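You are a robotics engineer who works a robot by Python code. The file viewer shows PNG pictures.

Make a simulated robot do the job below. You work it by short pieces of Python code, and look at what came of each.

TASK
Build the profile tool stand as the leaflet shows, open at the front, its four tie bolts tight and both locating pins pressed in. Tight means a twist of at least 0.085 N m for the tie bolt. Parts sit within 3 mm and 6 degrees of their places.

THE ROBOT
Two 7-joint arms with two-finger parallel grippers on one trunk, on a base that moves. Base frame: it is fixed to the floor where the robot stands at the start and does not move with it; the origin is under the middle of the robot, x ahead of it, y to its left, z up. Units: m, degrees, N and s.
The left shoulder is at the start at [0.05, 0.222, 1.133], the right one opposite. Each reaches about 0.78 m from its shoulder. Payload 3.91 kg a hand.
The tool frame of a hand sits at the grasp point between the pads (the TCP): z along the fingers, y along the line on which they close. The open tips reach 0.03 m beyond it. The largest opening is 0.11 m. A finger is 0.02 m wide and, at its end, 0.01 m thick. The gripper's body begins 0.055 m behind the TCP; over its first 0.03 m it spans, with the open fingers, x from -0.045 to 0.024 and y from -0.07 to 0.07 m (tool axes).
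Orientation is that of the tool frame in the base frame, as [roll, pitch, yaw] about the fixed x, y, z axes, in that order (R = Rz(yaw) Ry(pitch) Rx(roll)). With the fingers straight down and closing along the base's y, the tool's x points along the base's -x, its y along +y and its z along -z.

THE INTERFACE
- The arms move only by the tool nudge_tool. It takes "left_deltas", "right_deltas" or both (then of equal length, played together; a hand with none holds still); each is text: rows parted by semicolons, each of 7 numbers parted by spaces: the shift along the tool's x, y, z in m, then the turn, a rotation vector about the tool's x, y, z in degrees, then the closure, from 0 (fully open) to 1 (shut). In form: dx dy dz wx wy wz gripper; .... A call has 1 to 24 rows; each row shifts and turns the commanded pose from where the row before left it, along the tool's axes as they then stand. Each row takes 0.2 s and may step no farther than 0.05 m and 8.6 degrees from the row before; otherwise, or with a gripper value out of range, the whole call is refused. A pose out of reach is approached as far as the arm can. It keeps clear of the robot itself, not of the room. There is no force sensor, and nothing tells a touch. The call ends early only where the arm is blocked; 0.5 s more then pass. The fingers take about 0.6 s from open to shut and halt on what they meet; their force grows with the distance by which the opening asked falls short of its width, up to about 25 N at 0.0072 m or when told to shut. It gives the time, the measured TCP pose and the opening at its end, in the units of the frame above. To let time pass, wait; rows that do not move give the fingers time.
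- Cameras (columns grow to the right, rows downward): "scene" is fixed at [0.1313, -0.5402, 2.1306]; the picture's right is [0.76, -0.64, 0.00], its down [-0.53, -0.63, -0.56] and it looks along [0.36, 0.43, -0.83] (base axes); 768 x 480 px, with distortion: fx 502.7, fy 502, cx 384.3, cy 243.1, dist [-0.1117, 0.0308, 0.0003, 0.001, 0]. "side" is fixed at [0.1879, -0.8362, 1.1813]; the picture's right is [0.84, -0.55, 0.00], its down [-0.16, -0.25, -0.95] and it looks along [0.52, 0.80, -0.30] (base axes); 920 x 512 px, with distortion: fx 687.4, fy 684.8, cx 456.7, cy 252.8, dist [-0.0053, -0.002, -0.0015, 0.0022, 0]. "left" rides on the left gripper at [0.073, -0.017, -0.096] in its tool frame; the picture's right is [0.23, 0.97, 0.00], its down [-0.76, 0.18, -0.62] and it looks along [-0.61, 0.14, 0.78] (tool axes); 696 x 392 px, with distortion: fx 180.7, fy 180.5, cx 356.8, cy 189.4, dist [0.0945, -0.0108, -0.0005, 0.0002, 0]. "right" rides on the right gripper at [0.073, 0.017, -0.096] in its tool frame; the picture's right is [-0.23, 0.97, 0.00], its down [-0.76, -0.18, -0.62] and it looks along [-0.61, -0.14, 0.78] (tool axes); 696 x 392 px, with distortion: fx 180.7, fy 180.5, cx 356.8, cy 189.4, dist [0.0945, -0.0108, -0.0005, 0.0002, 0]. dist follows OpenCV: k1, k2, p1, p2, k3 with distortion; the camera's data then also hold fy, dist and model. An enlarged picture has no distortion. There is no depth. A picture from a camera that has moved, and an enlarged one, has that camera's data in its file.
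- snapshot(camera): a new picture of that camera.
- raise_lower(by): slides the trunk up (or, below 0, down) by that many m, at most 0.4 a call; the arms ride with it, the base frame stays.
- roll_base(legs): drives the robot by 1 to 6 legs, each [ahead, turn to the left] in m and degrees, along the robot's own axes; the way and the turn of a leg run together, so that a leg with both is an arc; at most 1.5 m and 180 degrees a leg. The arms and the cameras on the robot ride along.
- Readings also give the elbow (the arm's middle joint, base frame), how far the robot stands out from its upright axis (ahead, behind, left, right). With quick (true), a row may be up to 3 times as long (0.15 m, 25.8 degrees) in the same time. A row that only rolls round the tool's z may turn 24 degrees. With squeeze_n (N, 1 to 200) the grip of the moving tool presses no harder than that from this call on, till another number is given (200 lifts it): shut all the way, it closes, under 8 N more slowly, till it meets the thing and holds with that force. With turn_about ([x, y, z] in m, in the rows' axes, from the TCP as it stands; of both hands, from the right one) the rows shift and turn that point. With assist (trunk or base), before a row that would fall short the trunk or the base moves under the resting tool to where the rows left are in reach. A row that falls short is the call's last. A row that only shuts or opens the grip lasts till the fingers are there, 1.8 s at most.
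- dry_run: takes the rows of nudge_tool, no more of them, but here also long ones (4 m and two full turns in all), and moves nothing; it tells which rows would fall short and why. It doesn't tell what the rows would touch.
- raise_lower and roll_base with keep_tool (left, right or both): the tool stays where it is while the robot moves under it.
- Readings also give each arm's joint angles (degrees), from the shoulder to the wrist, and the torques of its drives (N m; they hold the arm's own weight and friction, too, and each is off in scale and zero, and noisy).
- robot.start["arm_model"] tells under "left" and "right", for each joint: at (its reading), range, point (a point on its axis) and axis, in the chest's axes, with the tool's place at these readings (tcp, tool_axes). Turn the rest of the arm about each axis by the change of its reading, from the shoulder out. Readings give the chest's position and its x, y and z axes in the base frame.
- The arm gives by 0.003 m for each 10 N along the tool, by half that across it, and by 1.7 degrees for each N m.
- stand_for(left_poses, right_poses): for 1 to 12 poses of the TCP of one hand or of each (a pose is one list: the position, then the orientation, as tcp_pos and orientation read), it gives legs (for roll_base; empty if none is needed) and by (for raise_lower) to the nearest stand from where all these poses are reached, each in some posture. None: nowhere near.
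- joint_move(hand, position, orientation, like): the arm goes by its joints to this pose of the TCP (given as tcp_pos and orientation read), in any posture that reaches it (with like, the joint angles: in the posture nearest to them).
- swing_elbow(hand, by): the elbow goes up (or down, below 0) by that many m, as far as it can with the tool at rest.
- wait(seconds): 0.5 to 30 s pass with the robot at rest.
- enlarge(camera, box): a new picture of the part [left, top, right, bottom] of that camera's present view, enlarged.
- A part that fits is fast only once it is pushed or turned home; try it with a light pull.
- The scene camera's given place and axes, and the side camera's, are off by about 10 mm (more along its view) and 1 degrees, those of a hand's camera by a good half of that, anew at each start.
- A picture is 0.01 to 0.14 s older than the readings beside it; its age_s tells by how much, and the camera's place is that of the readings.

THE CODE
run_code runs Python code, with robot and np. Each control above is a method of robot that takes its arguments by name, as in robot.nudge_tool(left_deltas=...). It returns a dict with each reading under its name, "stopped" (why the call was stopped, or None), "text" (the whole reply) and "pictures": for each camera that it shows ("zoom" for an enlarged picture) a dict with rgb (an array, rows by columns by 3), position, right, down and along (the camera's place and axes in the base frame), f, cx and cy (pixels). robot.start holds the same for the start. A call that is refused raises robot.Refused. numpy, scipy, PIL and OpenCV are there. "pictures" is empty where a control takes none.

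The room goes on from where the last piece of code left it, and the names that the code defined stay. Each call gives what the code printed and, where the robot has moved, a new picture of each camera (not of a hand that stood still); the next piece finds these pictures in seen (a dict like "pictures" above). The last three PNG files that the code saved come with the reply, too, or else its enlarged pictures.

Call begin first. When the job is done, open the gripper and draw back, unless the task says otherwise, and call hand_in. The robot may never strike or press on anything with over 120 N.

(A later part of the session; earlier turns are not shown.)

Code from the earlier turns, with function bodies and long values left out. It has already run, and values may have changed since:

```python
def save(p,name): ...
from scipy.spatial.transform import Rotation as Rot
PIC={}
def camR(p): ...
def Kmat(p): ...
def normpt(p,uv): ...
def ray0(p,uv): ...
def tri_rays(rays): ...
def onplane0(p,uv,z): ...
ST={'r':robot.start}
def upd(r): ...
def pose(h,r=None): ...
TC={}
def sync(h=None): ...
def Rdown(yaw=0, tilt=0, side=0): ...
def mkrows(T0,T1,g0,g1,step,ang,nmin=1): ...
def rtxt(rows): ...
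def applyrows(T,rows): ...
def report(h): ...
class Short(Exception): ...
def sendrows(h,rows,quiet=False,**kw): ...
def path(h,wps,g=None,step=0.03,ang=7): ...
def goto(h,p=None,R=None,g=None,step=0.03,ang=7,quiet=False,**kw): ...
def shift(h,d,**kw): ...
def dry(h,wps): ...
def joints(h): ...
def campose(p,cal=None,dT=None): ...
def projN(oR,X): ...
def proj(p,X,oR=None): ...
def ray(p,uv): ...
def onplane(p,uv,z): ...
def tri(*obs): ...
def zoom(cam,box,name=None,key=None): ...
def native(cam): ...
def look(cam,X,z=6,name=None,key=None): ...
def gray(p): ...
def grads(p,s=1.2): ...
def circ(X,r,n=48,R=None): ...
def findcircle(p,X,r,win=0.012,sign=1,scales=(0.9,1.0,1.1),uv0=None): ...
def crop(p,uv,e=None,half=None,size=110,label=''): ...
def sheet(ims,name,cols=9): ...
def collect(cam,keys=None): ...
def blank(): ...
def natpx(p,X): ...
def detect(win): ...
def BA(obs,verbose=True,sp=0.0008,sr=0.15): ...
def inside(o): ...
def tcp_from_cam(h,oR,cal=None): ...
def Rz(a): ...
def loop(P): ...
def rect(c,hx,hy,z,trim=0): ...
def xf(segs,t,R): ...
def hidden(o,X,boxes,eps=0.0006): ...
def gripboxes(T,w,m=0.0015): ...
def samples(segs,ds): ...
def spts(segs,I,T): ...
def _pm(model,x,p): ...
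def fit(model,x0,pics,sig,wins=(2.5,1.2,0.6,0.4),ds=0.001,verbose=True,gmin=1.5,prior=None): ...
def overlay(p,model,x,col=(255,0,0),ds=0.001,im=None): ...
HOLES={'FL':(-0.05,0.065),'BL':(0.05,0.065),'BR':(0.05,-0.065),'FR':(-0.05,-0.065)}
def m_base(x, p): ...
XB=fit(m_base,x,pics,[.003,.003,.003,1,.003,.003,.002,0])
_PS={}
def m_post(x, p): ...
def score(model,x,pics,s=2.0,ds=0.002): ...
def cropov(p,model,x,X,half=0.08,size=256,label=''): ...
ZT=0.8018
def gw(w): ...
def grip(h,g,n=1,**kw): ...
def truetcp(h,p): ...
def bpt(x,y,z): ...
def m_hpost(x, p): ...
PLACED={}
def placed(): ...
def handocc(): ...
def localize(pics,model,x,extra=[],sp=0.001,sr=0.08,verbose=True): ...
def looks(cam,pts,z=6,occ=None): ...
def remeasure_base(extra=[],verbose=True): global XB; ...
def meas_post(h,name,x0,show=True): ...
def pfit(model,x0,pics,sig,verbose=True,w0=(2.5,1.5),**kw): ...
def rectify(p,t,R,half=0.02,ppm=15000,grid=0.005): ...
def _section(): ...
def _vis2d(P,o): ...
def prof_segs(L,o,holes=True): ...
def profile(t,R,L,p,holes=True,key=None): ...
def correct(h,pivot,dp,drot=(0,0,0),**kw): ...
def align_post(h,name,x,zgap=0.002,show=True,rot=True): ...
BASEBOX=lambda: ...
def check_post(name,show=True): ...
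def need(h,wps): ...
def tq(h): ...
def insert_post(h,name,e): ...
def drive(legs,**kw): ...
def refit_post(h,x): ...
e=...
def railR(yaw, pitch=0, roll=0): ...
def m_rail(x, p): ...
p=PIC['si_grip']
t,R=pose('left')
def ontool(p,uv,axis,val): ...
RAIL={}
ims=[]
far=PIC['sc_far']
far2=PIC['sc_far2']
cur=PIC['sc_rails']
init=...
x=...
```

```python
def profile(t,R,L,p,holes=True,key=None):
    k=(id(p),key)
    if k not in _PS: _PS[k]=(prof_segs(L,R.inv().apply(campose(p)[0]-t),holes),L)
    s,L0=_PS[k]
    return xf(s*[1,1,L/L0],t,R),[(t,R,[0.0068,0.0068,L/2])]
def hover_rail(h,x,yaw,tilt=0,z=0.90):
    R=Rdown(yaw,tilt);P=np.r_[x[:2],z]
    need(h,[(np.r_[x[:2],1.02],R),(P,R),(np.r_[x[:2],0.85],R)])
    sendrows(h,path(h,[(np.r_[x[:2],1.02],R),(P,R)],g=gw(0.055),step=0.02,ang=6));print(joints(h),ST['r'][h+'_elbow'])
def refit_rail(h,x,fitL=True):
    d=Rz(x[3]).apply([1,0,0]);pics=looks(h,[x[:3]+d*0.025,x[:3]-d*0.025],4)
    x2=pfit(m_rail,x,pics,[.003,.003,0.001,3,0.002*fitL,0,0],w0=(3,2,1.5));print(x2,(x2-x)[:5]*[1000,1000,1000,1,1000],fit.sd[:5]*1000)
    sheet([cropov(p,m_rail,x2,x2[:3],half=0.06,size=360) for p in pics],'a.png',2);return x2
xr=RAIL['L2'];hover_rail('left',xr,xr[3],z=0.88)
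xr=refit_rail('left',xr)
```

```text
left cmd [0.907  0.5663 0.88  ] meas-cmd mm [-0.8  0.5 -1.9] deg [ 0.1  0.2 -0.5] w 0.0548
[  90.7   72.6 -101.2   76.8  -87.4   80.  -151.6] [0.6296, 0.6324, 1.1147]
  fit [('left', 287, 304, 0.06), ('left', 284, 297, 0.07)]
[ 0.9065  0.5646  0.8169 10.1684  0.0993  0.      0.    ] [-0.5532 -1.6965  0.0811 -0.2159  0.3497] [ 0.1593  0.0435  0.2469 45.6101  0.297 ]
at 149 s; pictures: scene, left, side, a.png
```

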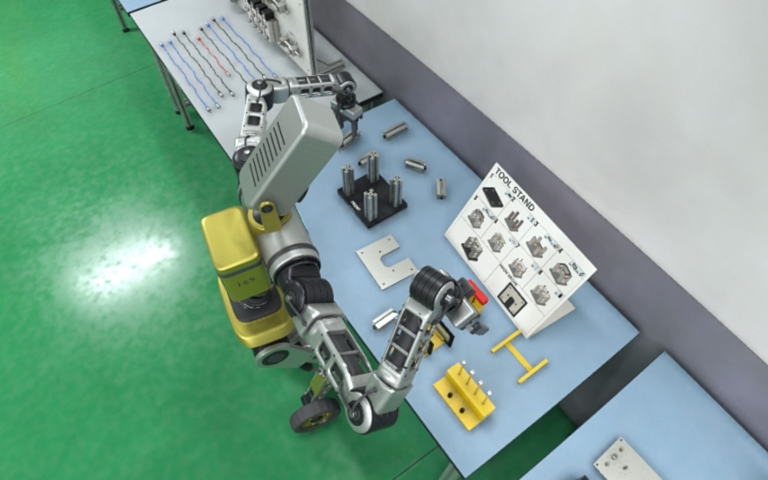

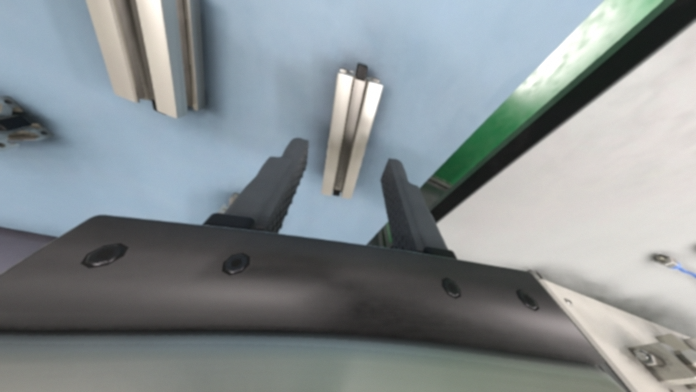

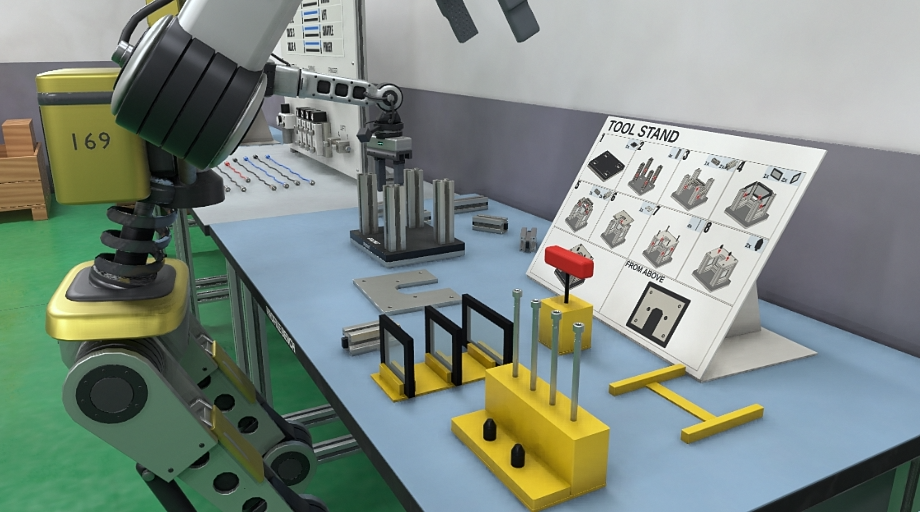

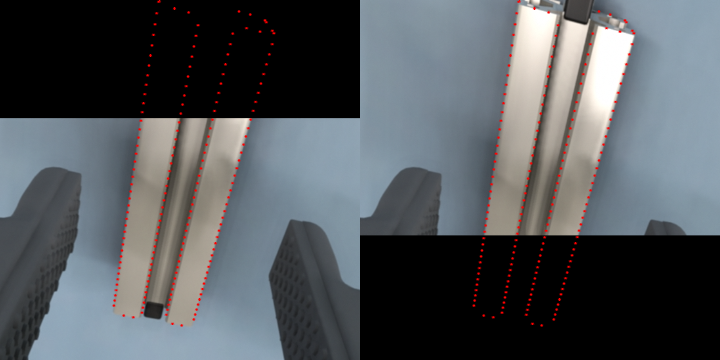

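```python
def pick_rail(h,x,yaw,tilt=0,back=0.003,depth=0.011,bias=(0.0008,0,0.001)):
    R=Rdown(yaw,tilt);f=Rz(yaw).apply([1,0,0])
    tip=np.r_[x[:2],ZT+0.03-depth]-back*f
    P=tip-R.apply([0,0,0.03])+bias
    if tilt: P=P+f*0.008*np.sin(np.radians(tilt))*2
    goto(h,P,R,step=0.01);grip(h,gw(0.034));grip(h,1.0)
    Tg=pose(h);shift(h,[0,0,0.03],step=0.008)
    t,Rt=pose(h);x2=np.array(x);x2[:3]+=[0,0,0.03];x2[3]=yaw;return x2
def inhand_rail(h,x,fitL=False):
    d=Rz(x[3]).apply([1,0,0]);L=x[4];pics=looks(h,[x[:3]+d*L*0.35,x[:3]-d*L*0.1,x[:3]-d*L*0.5],5)
    x2=pfit(m_rail,x,pics,[.002,.002,0.002,1,0.001*fitL,2,1],w0=(3,2,1.5));print(x2,fit.sd*1000)
    t,Rt=truetcp(h,pics[0]);HELD[h]=(Rt.inv().apply(x2[:3]-t),Rt.inv()*railR(x2[3],x2[5],x2[6]),x2[4]);print('  in hand',HELD[h][0]*1000)
    return x2,pics
HELD={}
xh=pick_rail('left',xr,xr[3])
xh,pics=inhand_rail('left',xh,True)
_PS.clear();save(overlay(pics[2],m_rail,xh),'a.png');_PS.clear();save(overlay(pics[0],m_rail,xh),'b.png')
```

```text
left cmd [0.9043 0.5641 0.8518] meas-cmd mm [ 1.3 -1.1 -0.8] deg [-0.   0.1 -0.3] w 0.0548
left width 0.0337
left width 0.0292
left cmd [0.9043 0.5641 0.8818] meas-cmd mm [-1.7 -0.4 -1.3] deg [-0.   0.1 -0.3] w 0.0292
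  fit [('left', 173, 209, 0.05), ('left', 187, 198, 0.05), ('left', 107, 128, 0.05)]
[ 0.906   0.5668  0.8465 10.0489  0.0977 -1.3564  2.1818] [  0.3488   0.1464   0.2368  46.0298   0.725  304.7918 625.5883]
  in hand [-2.9442  1.8681 33.7659]
at 152 s; pictures: scene, left, side, a.png, b.png
```

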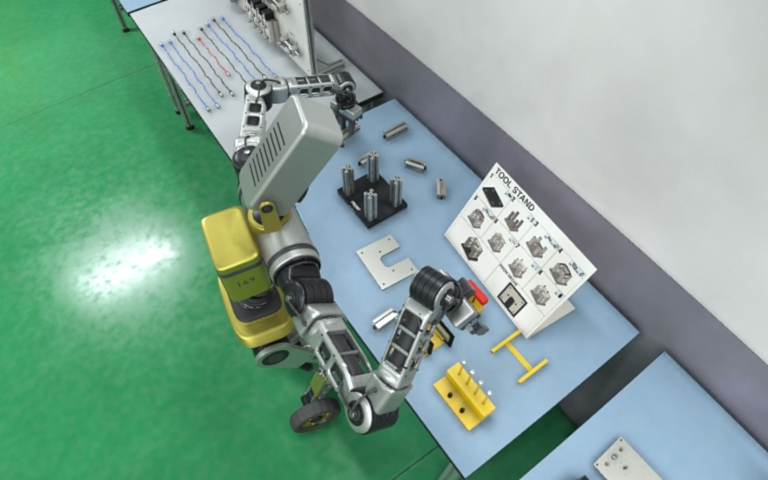

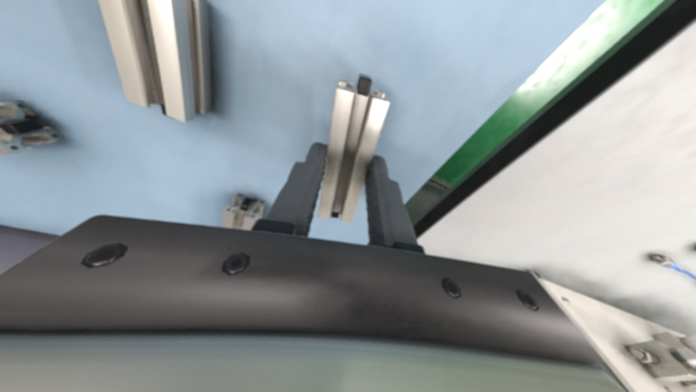

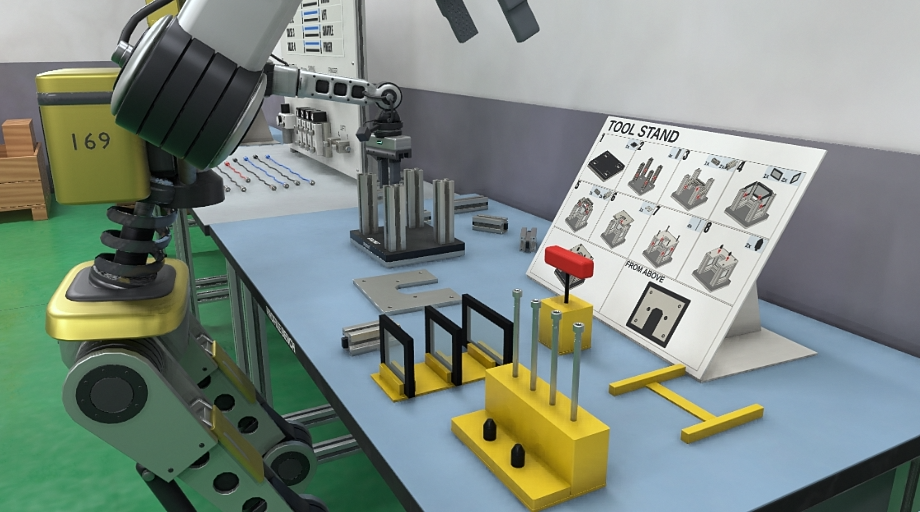

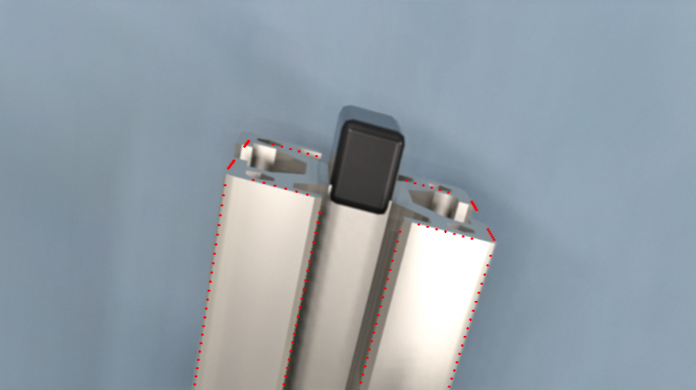

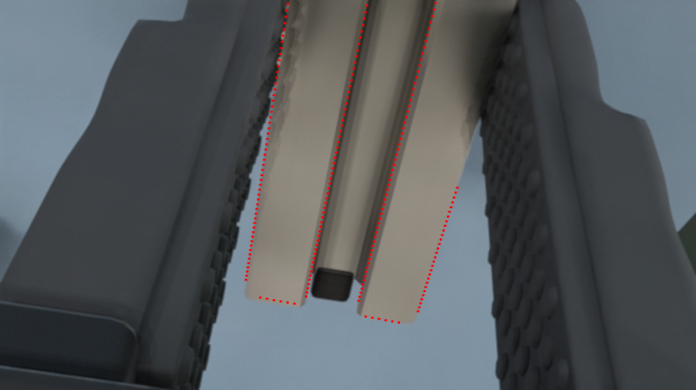

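```python
ZP=XB[2]+0.116
SIDES={'back':('BR','BL',90,0.0994),'left':('FL','BL',0,0.0694),'right':('FR','BR',0,0.0694)}
PX={k:np.r_[bpt(*HOLES[k],0.116),XB[3],0.13,0,0] for k in HOLES}
def m_struct(x,p):
    s,b=m_base(XB,p);S_=[s]
    for k in HOLES:
        xx=PX[k];R=Rot.from_rotvec(np.radians([xx[5],xx[6],0]))*Rz(xx[3]);s,bb=profile(xx[:3]-R.apply([0,0,0.065]),R,0.13,p,key=k);S_.append(s)
        b=b+[(xx[:3]-R.apply([0,0,0.065]),R,[0.0068,0.0068,0.065])]
    return np.concatenate(S_),b
def occ_except(*names): return handocc()+[v for k,v in PLACED.items() if k not in names]
def railbox(x,m=0.0005): return (np.array(x[:3]),railR(x[3],x[5],x[6]),[0.015+m,0.015+m,x[4]/2+m])
def keybox(x): return (np.array(x[:3]),railR(x[3],x[5],x[6]),[0.008,0.0045,x[4]/2+0.008])
def m_post2(x,p):
    # top x,y,z, yaw, bottom x,y
    top=np.array(x[:3]);ax=np.r_[top[:2]-x[4:6],0.13];R=Rot.from_rotvec([-ax[1]/0.13,ax[0]/0.13,0])*Rz(x[3]);return profile(top-R.apply([0,0,0.065]),R,0.13,p)
def fit_post_top(k,pics,extra=[]):
    for p in pics: p['occ']=occ_except(k)+extra
    x0=np.r_[bpt(*HOLES[k],0.116),XB[3],bpt(*HOLES[k],0)[:2]]
    x=pfit(m_post2,x0,pics,[.0015,.0015,0.0002,0.7,.0004,.0004],verbose=False,w0=(2,1.2));return x
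def meas_rail(h,side,x0,show=True,fitL=False):
    a,b,ya,L=SIDES[side];ex=[railbox(x0,0.002),keybox(x0)]
    A,B=bpt(*HOLES[a],0.116),bpt(*HOLES[b],0.116);M=(A+B)/2
    hp=looks(h,[A,B,(M+A)/2+[0,0,0.03],(M+B)/2+[0,0,0.03]]+[bpt(*HOLES[k],0.116) for k in HOLES if k not in(a,b)]+[bpt(0,0,0)],4)
    # the hand camera is tied to the posts, each of which hides the others
    for p in hp: p['occ']=handocc()+[v for k,v in PLACED.items() if k not in HOLES]
    def ms(x,p):
        s,bx=m_struct(x,p);o=campose(p)[0];key=(id(p),'vis')
        if key not in _PS:
            mid=s.mean(1);own=np.argmin([np.linalg.norm(mid[:,:2]-PX[k][:2],axis=1) for k in HOLES],0);ok=np.ones(len(s),bool)
            for i,k in enumerate(HOLES): ok&=~(hidden(o,mid,[PLACED[k]])&((own!=i)|(mid[:,2]<XB[2]+0.001)))
            _PS[key]=ok
        return s[_PS[key]],bx
    d=localize(hp,ms,None,ex,verbose=False)
    fp=looks('side',[M+[0,0,-0.005]])+looks('scene',[M]);fp[1]['sg']=2
    pics=fp+hp[:4];P={k:fit_post_top(k,pics,ex) for k in(a,b)}
    for p in pics: p['occ']=occ_except()
    x=pfit(m_rail,x0,pics,[.002,.002,.002,1,0.001*fitL,1.5,1],w0=(3,2,1.2))
    u=(P[b][:3]-P[a][:3]);u[2]=0;gap=np.linalg.norm(u)-0.03;u/=np.linalg.norm(u);v=np.array([-u[1],u[0],0]);Mm=(P[a][:3]+P[b][:3])/2;Mm[2]=ZP
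    ax=railR(x[3],x[5],x[6]).apply([0,0,1]);up=railR(x[3],x[5],x[6]).apply([1,0,0]);ax=ax*np.sign(ax@u)
    ends=[x[:3]+s*ax*x[4]/2-up*0.015-(Mm+s*u*gap/2) for s in(-1,1)]
    E=np.array([[e@u,e@v,e[2]] for e in ends])*1000
    print('  dT',np.round(d[3:]*1000,1),'gap %.2f L %.2f'%(gap*1000,x[4]*1000),'end a (u,v,z)',np.round(E[0],2),'end b',np.round(E[1],2),'pitch %.2f roll %.2f'%(x[5],x[6]))
    if show:
        def both(_,p):
            s=[m_rail(x,p)[0]]
            for k in(a,b): _PS.clear();s.append(m_post2(P[k],p)[0])
            return np.concatenate(s),[]
        sheet([cropov(fp[0],both,None,A+u*0.015+[0,0,0.008],0.03,240),cropov(fp[0],both,None,B-u*0.015+[0,0,0.008],0.03,240),cropov(fp[1],both,None,M,0.08,240),cropov(hp[0],both,None,A,0.025,240),cropov(hp[1],both,None,B,0.03,240)],'a.png',5)
    return dict(x=x,u=u,v=v,M=Mm,gap=gap,E=E,P=P,ax=ax,pics=pics)
def rail_now(h):
    t,R=TC[h];o,Q,L=HELD[h];c=t+R.apply(o);M=(R*Q*railR(0).inv()).as_euler('ZYX',degrees=True);return np.r_[c,M[0],L,M[1],M[2]]
def carry_rail(h,side,tilt=0,flip=0,z=0.008,via=[]):
    a,b,ya,L=SIDES[side];M=(bpt(*HOLES[a],0.116)+bpt(*HOLES[b],0.116))/2
    R=Rdown(XB[3]+ya+flip,tilt);P=M+[0,0,0.015+z]-R.apply(HELD[h][0])
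    wps=[(np.r_[TC[h][0][:2],P[2]+0.035],None)]+via+[(P+[0,0,0.03],R),(P,R)]
    need(h,wps);sendrows(h,path(h,wps[:-1],step=0.02,ang=6),quiet=True);goto(h,P,R,step=0.01);print(joints(h))
HELD['left']=(np.array([-0.0025,0.001,0.034]),Rdown(0).inv()*railR(0),0.0994)
carry_rail('left','back')
m=meas_rail('left','back',rail_now('left'),fitL=True)
```

```text
left cmd [0.8428 0.2826 1.0007] meas-cmd mm [-1.4 -1.5 -1. ] deg [ 0.1  0.1 -0.3] w 0.0292
[105.2  47.2 -97.4 100.2 -79.2  92.1 -27.7]
  fit [('side', 482, 569, 0.12), ('scene', 193, 414, 0.28), ('left', 67, 72, 0.04), ('left', 117, 198, 0.15), ('left', 181, 210, 0.1), ('left', 117, 206, 0.14)]
  dT [ 1.3  1.4 -0.6] gap 100.07 L 99.28 end a (u,v,z) [3.04 0.43 7.  ] end b [2.25 0.24 7.34] pitch -0.20 roll -0.18
at 158 s; pictures: scene, left, side, a.png
```

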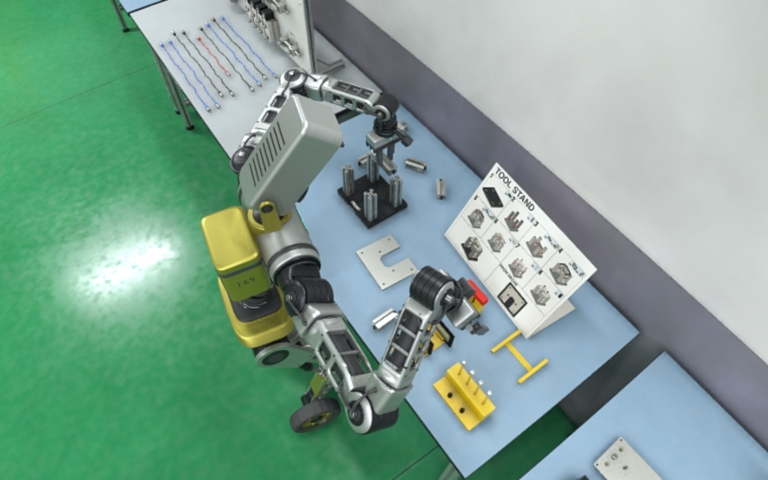

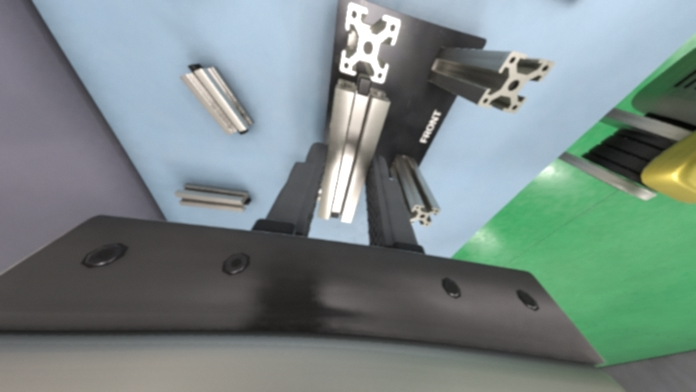

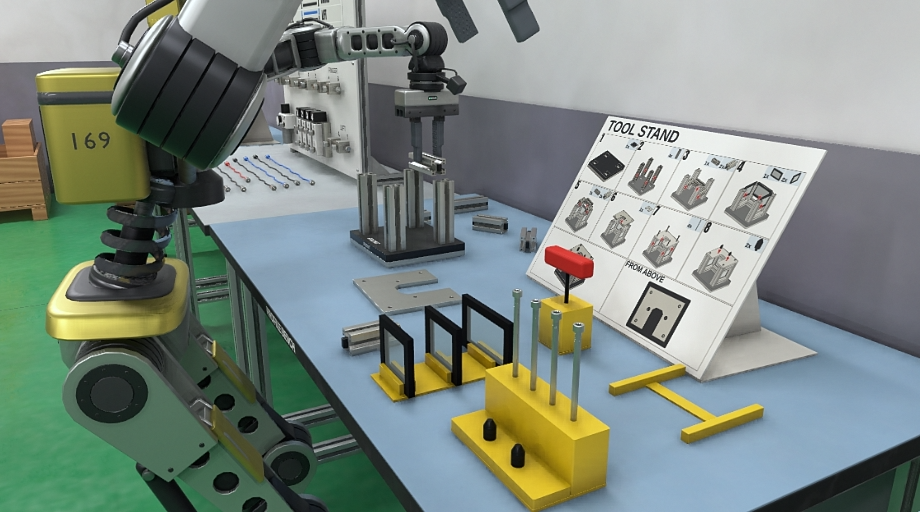

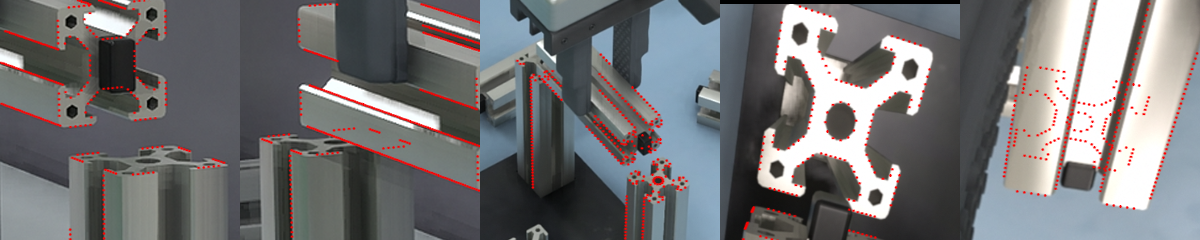

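```python
def rail_align(h,m,ua,za,dz=0.0,quiet=False):
    # put end a's lower edge at (ua,0,za); end b dz higher
    x=m['x'];u,v=m['u'],m['v'];E=m['E']/1000;L=x[4]
    Pa=m['M']-u*m['gap']/2+u*E[0,0]+v*E[0,1]+[0,0,E[0,2]];Pt=m['M']-u*m['gap']/2+u*ua+[0,0,za]
    dyaw=-np.degrees((E[1,1]-E[0,1])/L);dpit=np.degrees((dz-(E[1,2]-E[0,2]))/L)
    up=railR(x[3],x[5],x[6]).apply([1,0,0]);droll=np.degrees(up@v)
    w=np.array([0,0,dyaw*(abs(dyaw)>0.25)])-v*dpit+u*droll*(abs(droll)>0.5)
    correct(h,Pa,Pt-Pa,w,step=0.003,ang=1.5,quiet=quiet);return Pt
def rail_enter(h,side,m):
    u,v=m['u'],m['v'];L=m['x'][4];cl=m['gap']-L
    Pt=rail_align(h,m,0.0013,0.002,0.006);t0=tq(h)
    shift(h,[0,0,-0.0055],step=0.0015,quiet=True);Pt=Pt-[0,0,0.0055];print(t0,tq(h))
    ua=min(-0.0003,cl-0.001)
    shift(h,u*(ua-0.0013),step=0.001,quiet=True);Pt=Pt+u*(ua-0.0013);print(tq(h))
    correct(h,Pt,np.zeros(3),v*np.degrees(0.006/L),step=0.001,ang=0.7,quiet=True);print(tq(h))
    shift(h,u*(cl/2-ua),step=0.001);print(tq(h))
    x0=np.array(m['x']);x0[:3]=m['M']+[0,0,0.015-0.0035];x0[5:]=0
    return meas_rail(h,side,x0)
m=rail_enter('left','back',m)
```

```text
left cmd [0.8429 0.278  0.9982] meas-cmd mm [-0.2 -0.3 -0.8] deg [-0.1  0.2 -0.3] w 0.0292
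[12.48 -1.23  5.97 -0.79 -0.22  0.06  0.13] [11.44 -1.26  5.98 -0.46 -0.23 -0.08 -0.01]
[11.33 -1.69  6.28 -0.18 -0.1  -0.05  0.05]
[11.1  -1.02  6.3  -0.28  0.    0.01 -0.04]
left cmd [0.843  0.2801 0.9901] meas-cmd mm [-2.   0.6  0.3] deg [ 0.   0.2 -0.4] w 0.0292
[11.31 -2.04  6.04 -0.17 -0.12 -0.07  0.11]
  fit [('side', 398, 556, 0.14), ('scene', 131, 411, 0.48), ('left', 58, 63, 0.13), ('left', 87, 167, 0.28), ('left', 159, 207, 0.16), ('left', 87, 170, 0.27)]
  dT [2.6 0.5 0.8] gap 100.98 L 99.28 end a (u,v,z) [ 0.7   0.85 -2.49] end b [-1.    0.18 -2.85] pitch 0.21 roll 0.04
at 163 s; pictures: scene, left, side, a.png
```

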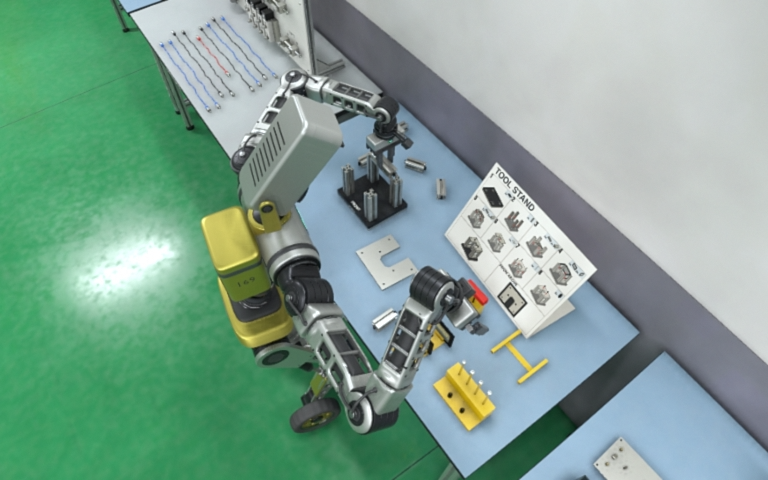

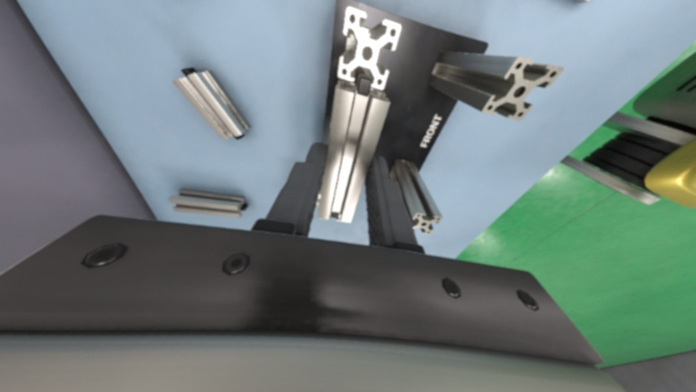

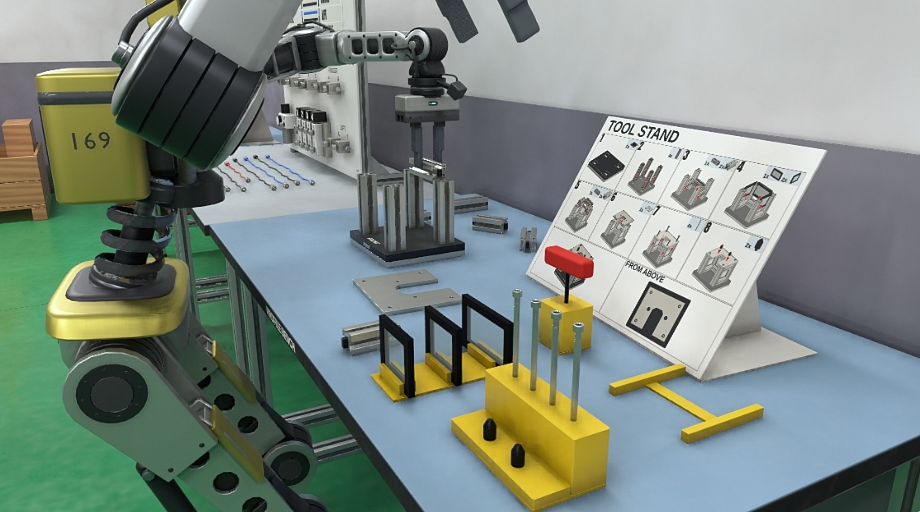

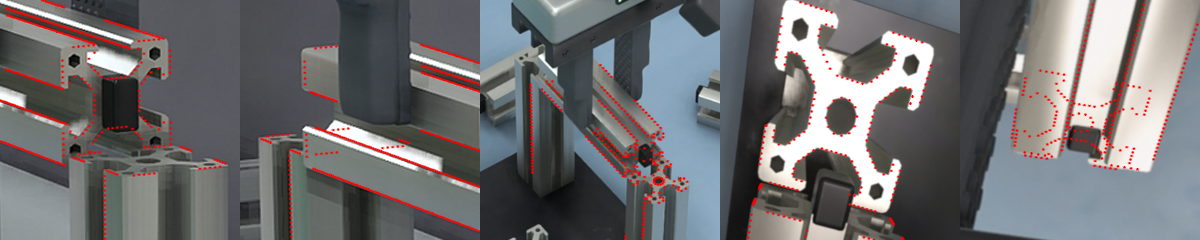

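```python
def descend(h,steps,lagmax=0.0032,tqmax=2.6,d=(0,0,-1)):
    d=np.array(d,float);b=tq(h).copy();l0=[-(pose(h)[0]-TC[h][0])@d];done=0;log=[]
    for s in steps:
        shift(h,d*s,step=max(0.001,s/3),quiet=True);done+=s;t=tq(h);lag=-(pose(h)[0]-TC[h][0])@d
        dt=np.linalg.norm((t-b)[:4]);log.append('%.0f:%.1f/%.1f'%(done*1000,(lag-np.mean(l0))*1000,dt))
        if lag-np.mean(l0)>lagmax or (dt>tqmax and lag-np.mean(l0)>0.001) or dt>1.7*tqmax:
            print(' BLOCKED',' '.join(log),t-b);return False
        if lag-np.mean(l0)<0.0012 and dt<1.5: b=0.5*b+0.5*t;l0.append(lag)
    print(' down',' '.join(log));return True
shift('left',-m['v']*0.0005,step=0.001)
ok=descend('left',[0.003]*5+[0.006]*2+[0.008]*9)
print(TC['left'][0])
look('side',m['M']+[0,0,-0.04],5,'a.png')
```

```text
left cmd [0.8435 0.2801 0.9901] meas-cmd mm [-0.2  0.3 -0.1] deg [ 0.   0.2 -0.4] w 0.0292
 down 3:-0.5/1.7 6:-0.3/1.3 9:1.0/0.5 12:-1.6/0.9 15:-0.1/0.2 21:0.6/0.4 27:-0.1/0.3 35:-1.2/0.6 43:-0.2/0.9 51:-0.4/1.1 59:-0.2/0.6 67:-1.1/0.3 75:-1.1/0.7 83:-0.2/0.5 91:-0.5/0.6 99:-3.5/0.7
[0.8435 0.2801 0.8911]
at 178 s; pictures: scene, left, side, a.png
```

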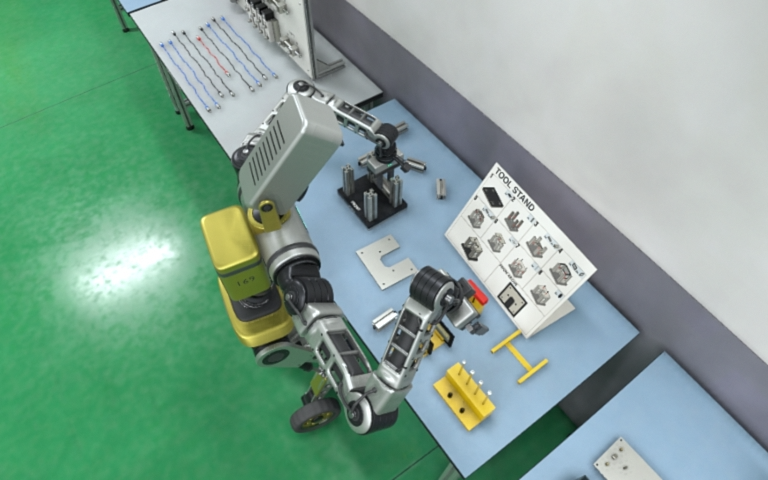

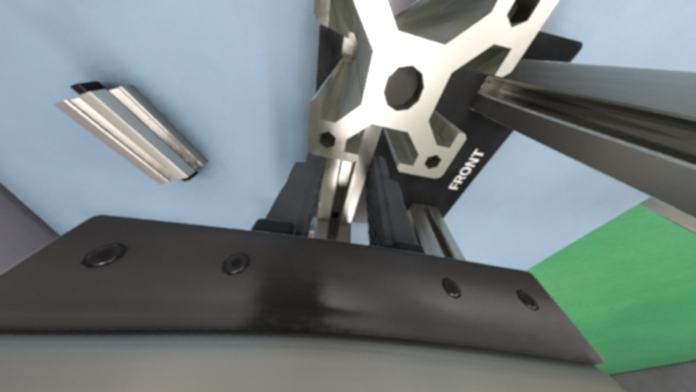

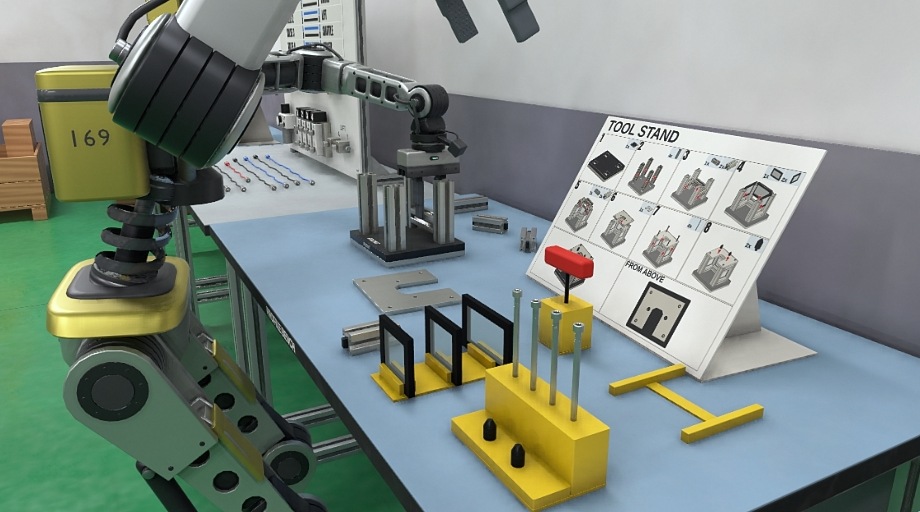

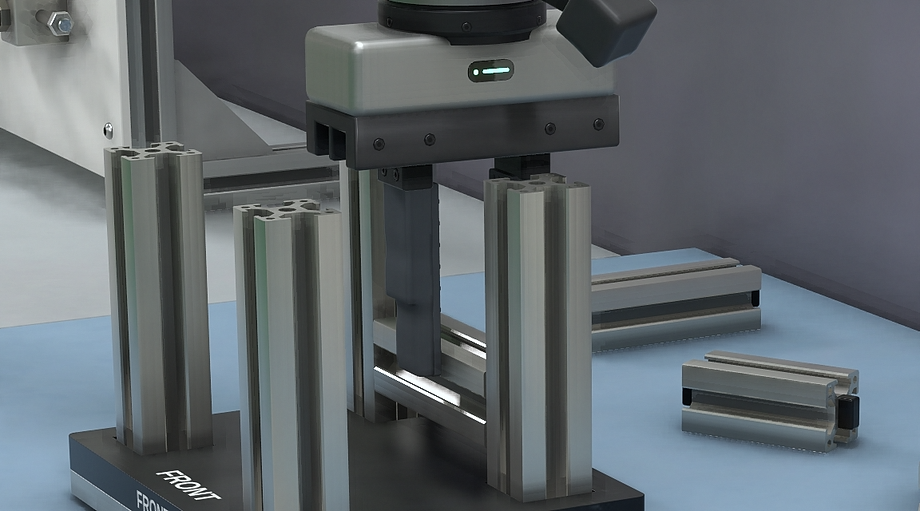

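```python
ok=descend('left',[0.004,0.004,0.003,0.002,0.0015,0.0015,0.0015,0.001])
print(TC['left'][0],tq('left'))
def check_rail(side,zc,name,show=True,cams=('side','scene')):
    a,b,ya,L=SIDES[side];c=(bpt(*HOLES[a],zc)+bpt(*HOLES[b],zc))/2;x0=np.r_[c,XB[3]+ya,L,0,0];PLACED.pop(name,None)
    pics=sum([looks(k,[c]) for k in cams],[])
    x=pfit(m_rail,x0,pics,[.001,.001,.004,1,0,2,1],w0=(3,2,1.2));print(' rail',name,np.round((x[:3]-c)*1000,2),np.round(x[3:]-x0[3:],2))
    if show: sheet([cropov(p,m_rail,x,c,half=0.06,size=300) for p in pics],'a.png',len(pics))
    PLACED[name]=railbox(x0);return x
x=check_rail('back',0.015,'rb1')
```

```text
BLOCKED 4:2.4/0.5 8:1.7/0.4 11:1.8/0.3 13:2.9/0.7 14:4.1/1.6 [-1.2  -0.46 -0.96 -0.3   0.05  0.03  0.02]
[0.8435 0.2801 0.8766] [10.52 -0.99  5.08  0.04 -0.17 -0.11  0.08]
  fit [('side', 284, 366, 0.08), ('scene', 112, 256, 0.36)]
 rail rb1 [-0.8  -1.67  0.6 ] [-0.32  0.    0.1   0.32]
at 182 s; pictures: scene, left, side, a.png
```

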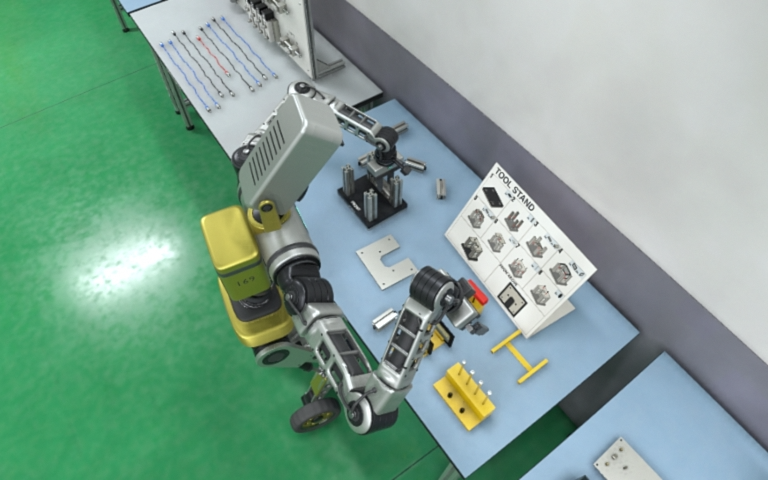

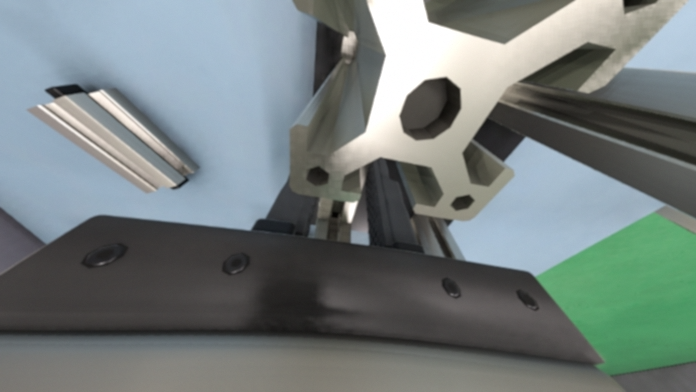

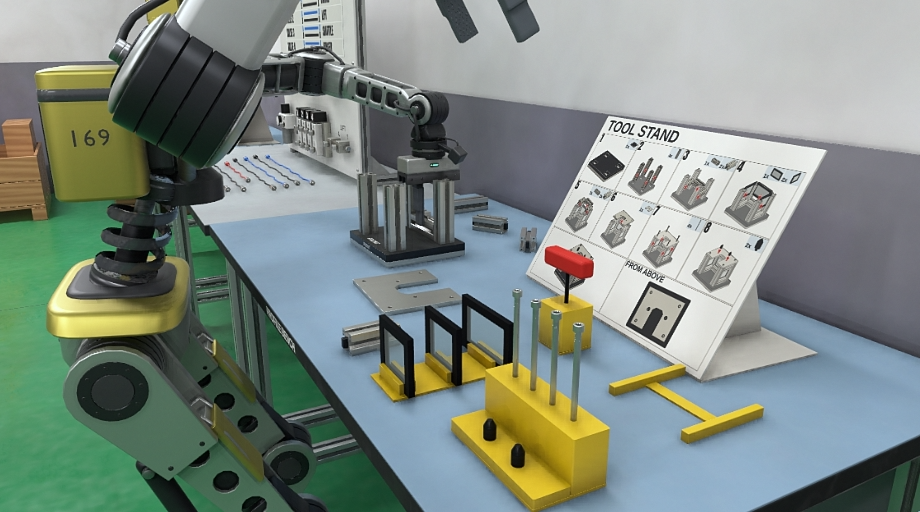

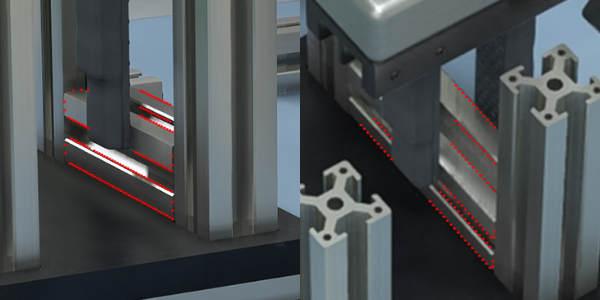

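```python
shift('left',[0,0,-0.0015],step=0.001);print(tq('left'));shift('left',[0,0,0.002],step=0.001)
grip('left',gw(0.046));shift('left',[0,0,0.13],step=0.015)
check_rail('back',0.015,'rb1',show=False)
xr=RAIL['S1'];hover_rail('left',xr,xr[3],z=0.90)
xr=refit_rail('left',xr)
```

```text
left cmd [0.8435 0.2801 0.8751] meas-cmd mm [-1.1 -1.   1.3] deg [ 0.1  0.2 -0.4] w 0.0292
[ 8.65 -1.25  3.91  0.3  -0.35 -0.47  0.02]
left cmd [0.8435 0.2801 0.8771] meas-cmd mm [-1.1 -1.  -0.7] deg [ 0.1  0.2 -0.4] w 0.0292
left width 0.0463
left cmd [0.8435 0.2801 1.0071] meas-cmd mm [-1.5 -0.4 -2.4] deg [ 0.1  0.2 -0.3] w 0.0463
  fit [('side', 389, 503, 0.09), ('scene', 278, 541, 0.25)]
 rail rb1 [-0.86 -1.7   0.52] [-0.33  0.    0.07  0.05]
left cmd [0.8965 0.4407 0.9   ] meas-cmd mm [-0.1  0.1 -3. ] deg [-0.2  0.3 -0.2] w 0.0551
[  92.6   64.5 -100.2   90.   -88.5   82.3 -143.4] [0.6635, 0.6093, 1.1279]
  fit [('left', 251, 257, 0.07), ('left', 235, 247, 0.07)]
[ 0.8963  0.4406  0.8163 -2.7974  0.0696  0.      0.    ] [-0.1621 -0.0832 -0.5475  0.2565  0.559 ] [ 0.1517  0.0234  0.3124 73.511   0.2123]
at 191 s; pictures: scene, left, side, a.png
```

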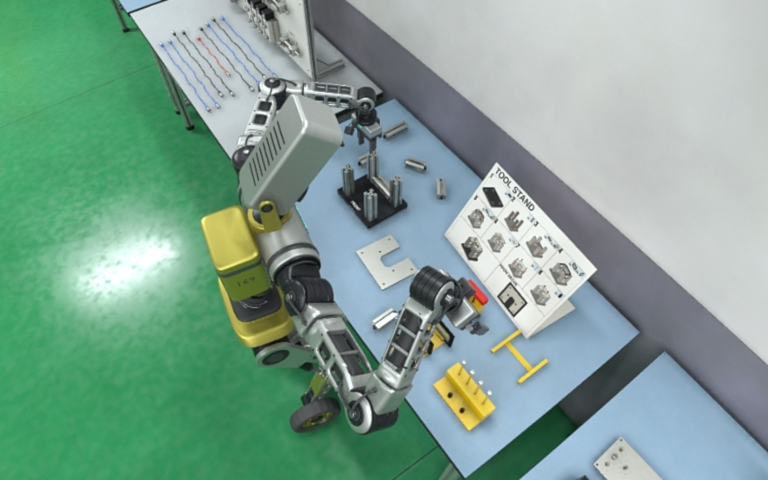

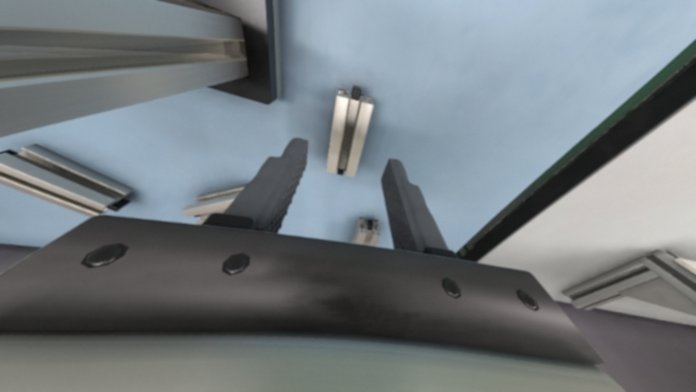

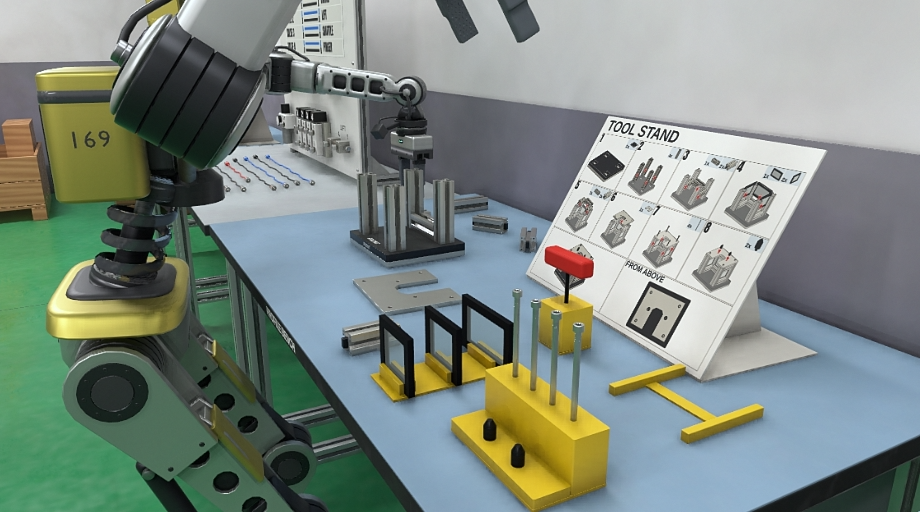

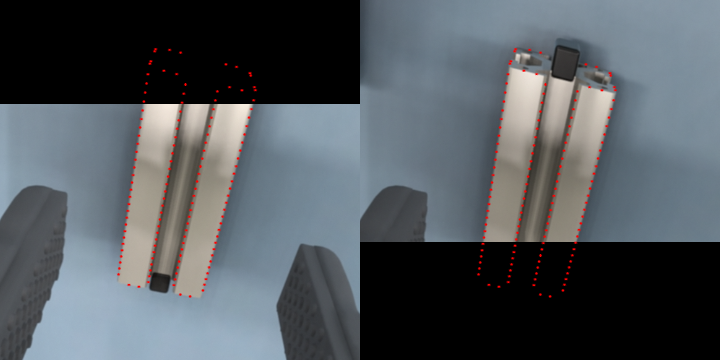

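```python
xh=pick_rail('left',xr,xr[3],back=0.005,depth=0.0105,bias=(0.0008,0,0.0015))
HELD['left']=(np.array([-0.0065,0.001,0.0345]),Rdown(0).inv()*railR(0),0.0694)
carry_rail('left','left')
m=meas_rail('left','left',rail_now('left'),fitL=True)
t,R=pose('left');look('side',t+R.apply([0,0,-0.02]),5,'b.png')
```

```text
left cmd [0.8921 0.4409 0.8528] meas-cmd mm [-1.3  0.8 -2.6] deg [-0.2  0.3 -0.5] w 0.0551
left width 0.0345
left width 0.0289
left cmd [0.8921 0.4409 0.8828] meas-cmd mm [-1.5  0.5 -1.5] deg [-0.3  0.3 -0. ] w 0.0289
left cmd [0.7906 0.3534 1.0012] meas-cmd mm [-0.4  0.9 -1.5] deg [-0.4  0.1 -0.4] w 0.0289
[ 102.6   64.8  -91.9  116.9  -80.7   95.8 -117.7]
  fit [('side', 246, 374, 0.18), ('scene', 84, 328, 0.45), ('left', 70, 78, 0.04), ('left', 168, 199, 0.05), ('left', 193, 210, 0.05), ('left', 159, 195, 0.05)]
  dT [-1.   0.8 -0.6] gap 69.66 L 69.32 end a (u,v,z) [-1.64  1.31  8.06] end b [-1.98  1.56  8.08] pitch -0.02 roll -0.39
at 199 s; pictures: scene, left, side, a.png, b.png
```

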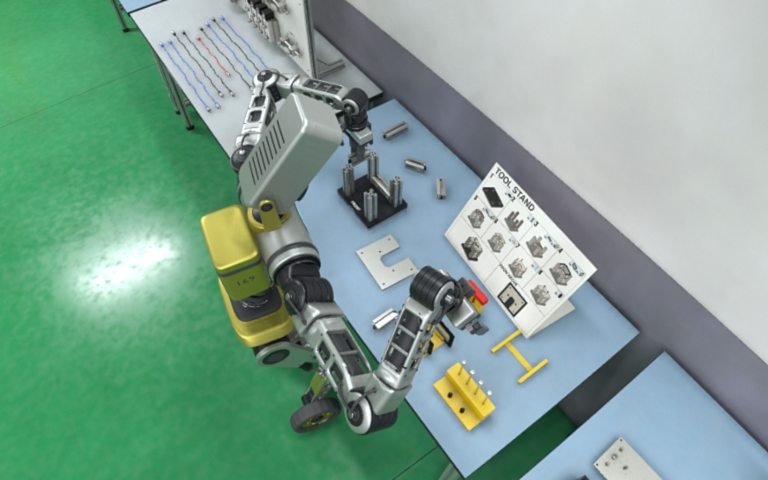

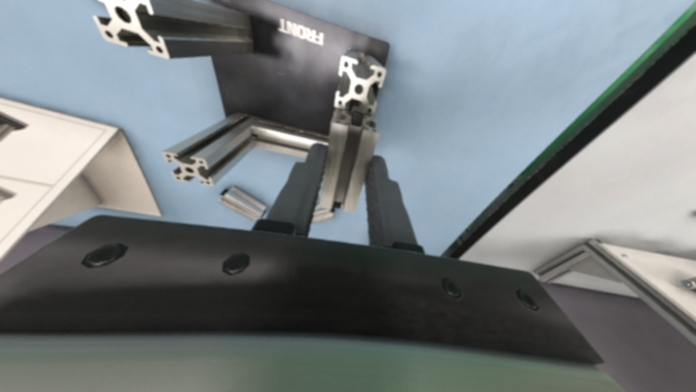

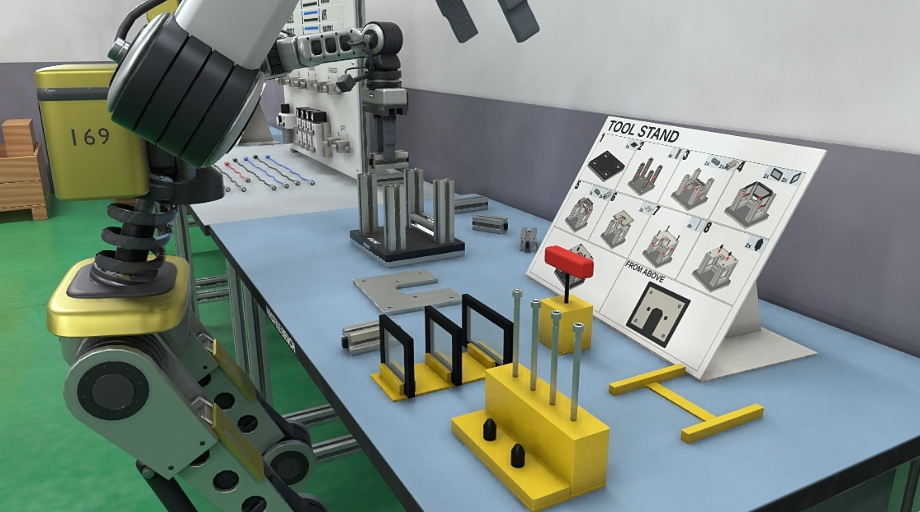

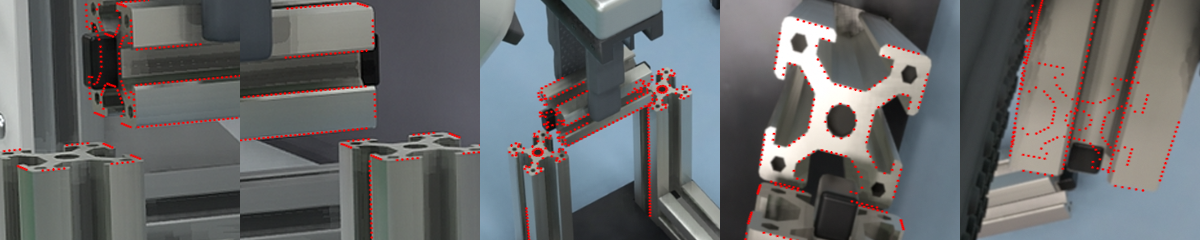

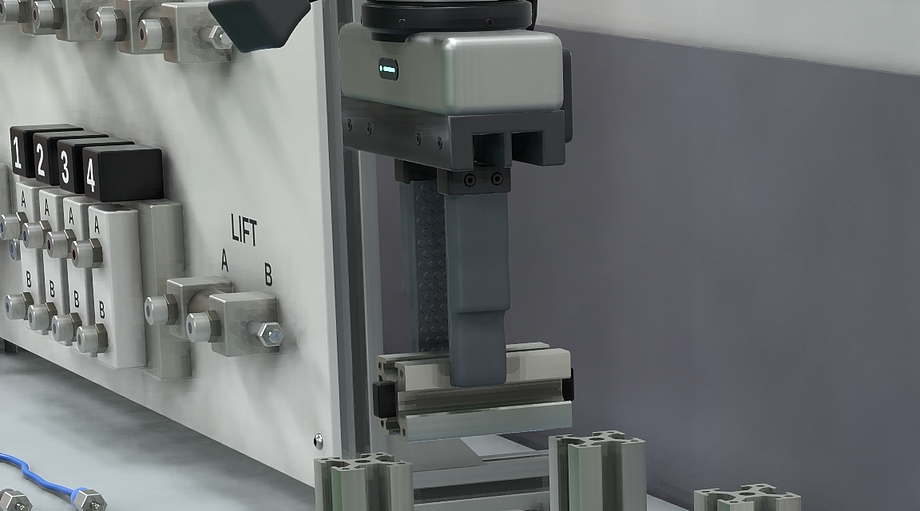

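```python
m=rail_enter('left','left',m)
E=m['E']
if E[:,2].max()<-1.5 and abs(E[:,1]).max()<2:
    shift('left',-m['v']*E[:,1].mean()/1000*0.8,step=0.001)
    rem=0.116+E[:,2].mean()/1000
    ok=descend('left',[0.003]*4+[0.006]*2+[(rem-0.024-0.013)/8]*8+[0.003]*3)
    print(TC['left'][0]);x=check_rail('left',0.019,'rl1',show=False)
    look('side',m['M']+[0,0,-0.04],5,'b.png')
```

```text
left cmd [0.7891 0.3522 0.9976] meas-cmd mm [-0.7 -0.8 -1.9] deg [ 0.1  0.2 -0.3] w 0.0289
[ 8.55 -1.79  5.28  0.09 -0.25  0.02  0.12] [ 7.91 -1.91  5.63 -0.14 -0.22 -0.13  0.1 ]
[ 8.16 -1.39  5.68  0.11 -0.11 -0.08  0.09]
[ 9.32 -1.93  5.83 -0.21  0.02  0.    0.1 ]
left cmd [0.7923 0.3519 0.9896] meas-cmd mm [-2.5  1.6  0.3] deg [ 0.   0.1 -0.3] w 0.0289
[ 9.63 -1.68  5.87  0.03 -0.09 -0.09  0.06]
  fit [('side', 288, 358, 0.14), ('scene', 130, 310, 0.32), ('left', 53, 74, 0.08), ('left', 113, 144, 0.04), ('left', 160, 184, 0.05), ('left', 110, 138, 0.04)]
  dT [ 1.   0.2 -0.7] gap 70.30 L 69.32 end a (u,v,z) [-0.36 -0.22 -3.9 ] end b [-1.34 -0.44 -3.68] pitch -0.18 roll 0.17
left cmd [0.7923 0.3522 0.9896] meas-cmd mm [-2.4  1.3  0.4] deg [ 0.   0.1 -0.3] w 0.0289
 down 3:-2.3/0.5 6:-0.7/0.8 9:-0.4/1.1 12:0.5/0.2 18:1.0/1.0 24:-0.3/1.0 33:-0.8/0.6 43:-1.2/0.9 52:-0.5/0.7 62:0.9/0.5 71:0.4/0.5 80:-0.3/0.6 90:0.9/0.4 99:0.8/0.7 102:1.2/0.4 105:0.8/0.6 108:2.1/2.0
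[0.7923 0.3522 0.8814]
  fit [('side', 91, 139, 0.2), ('scene', 118, 203, 0.13)]
 rail rl1 [-0.66 -0.97  2.02] [-0.13  0.   -0.43 -1.73]
at 220 s; pictures: scene, left, side, a.png, b.png
```

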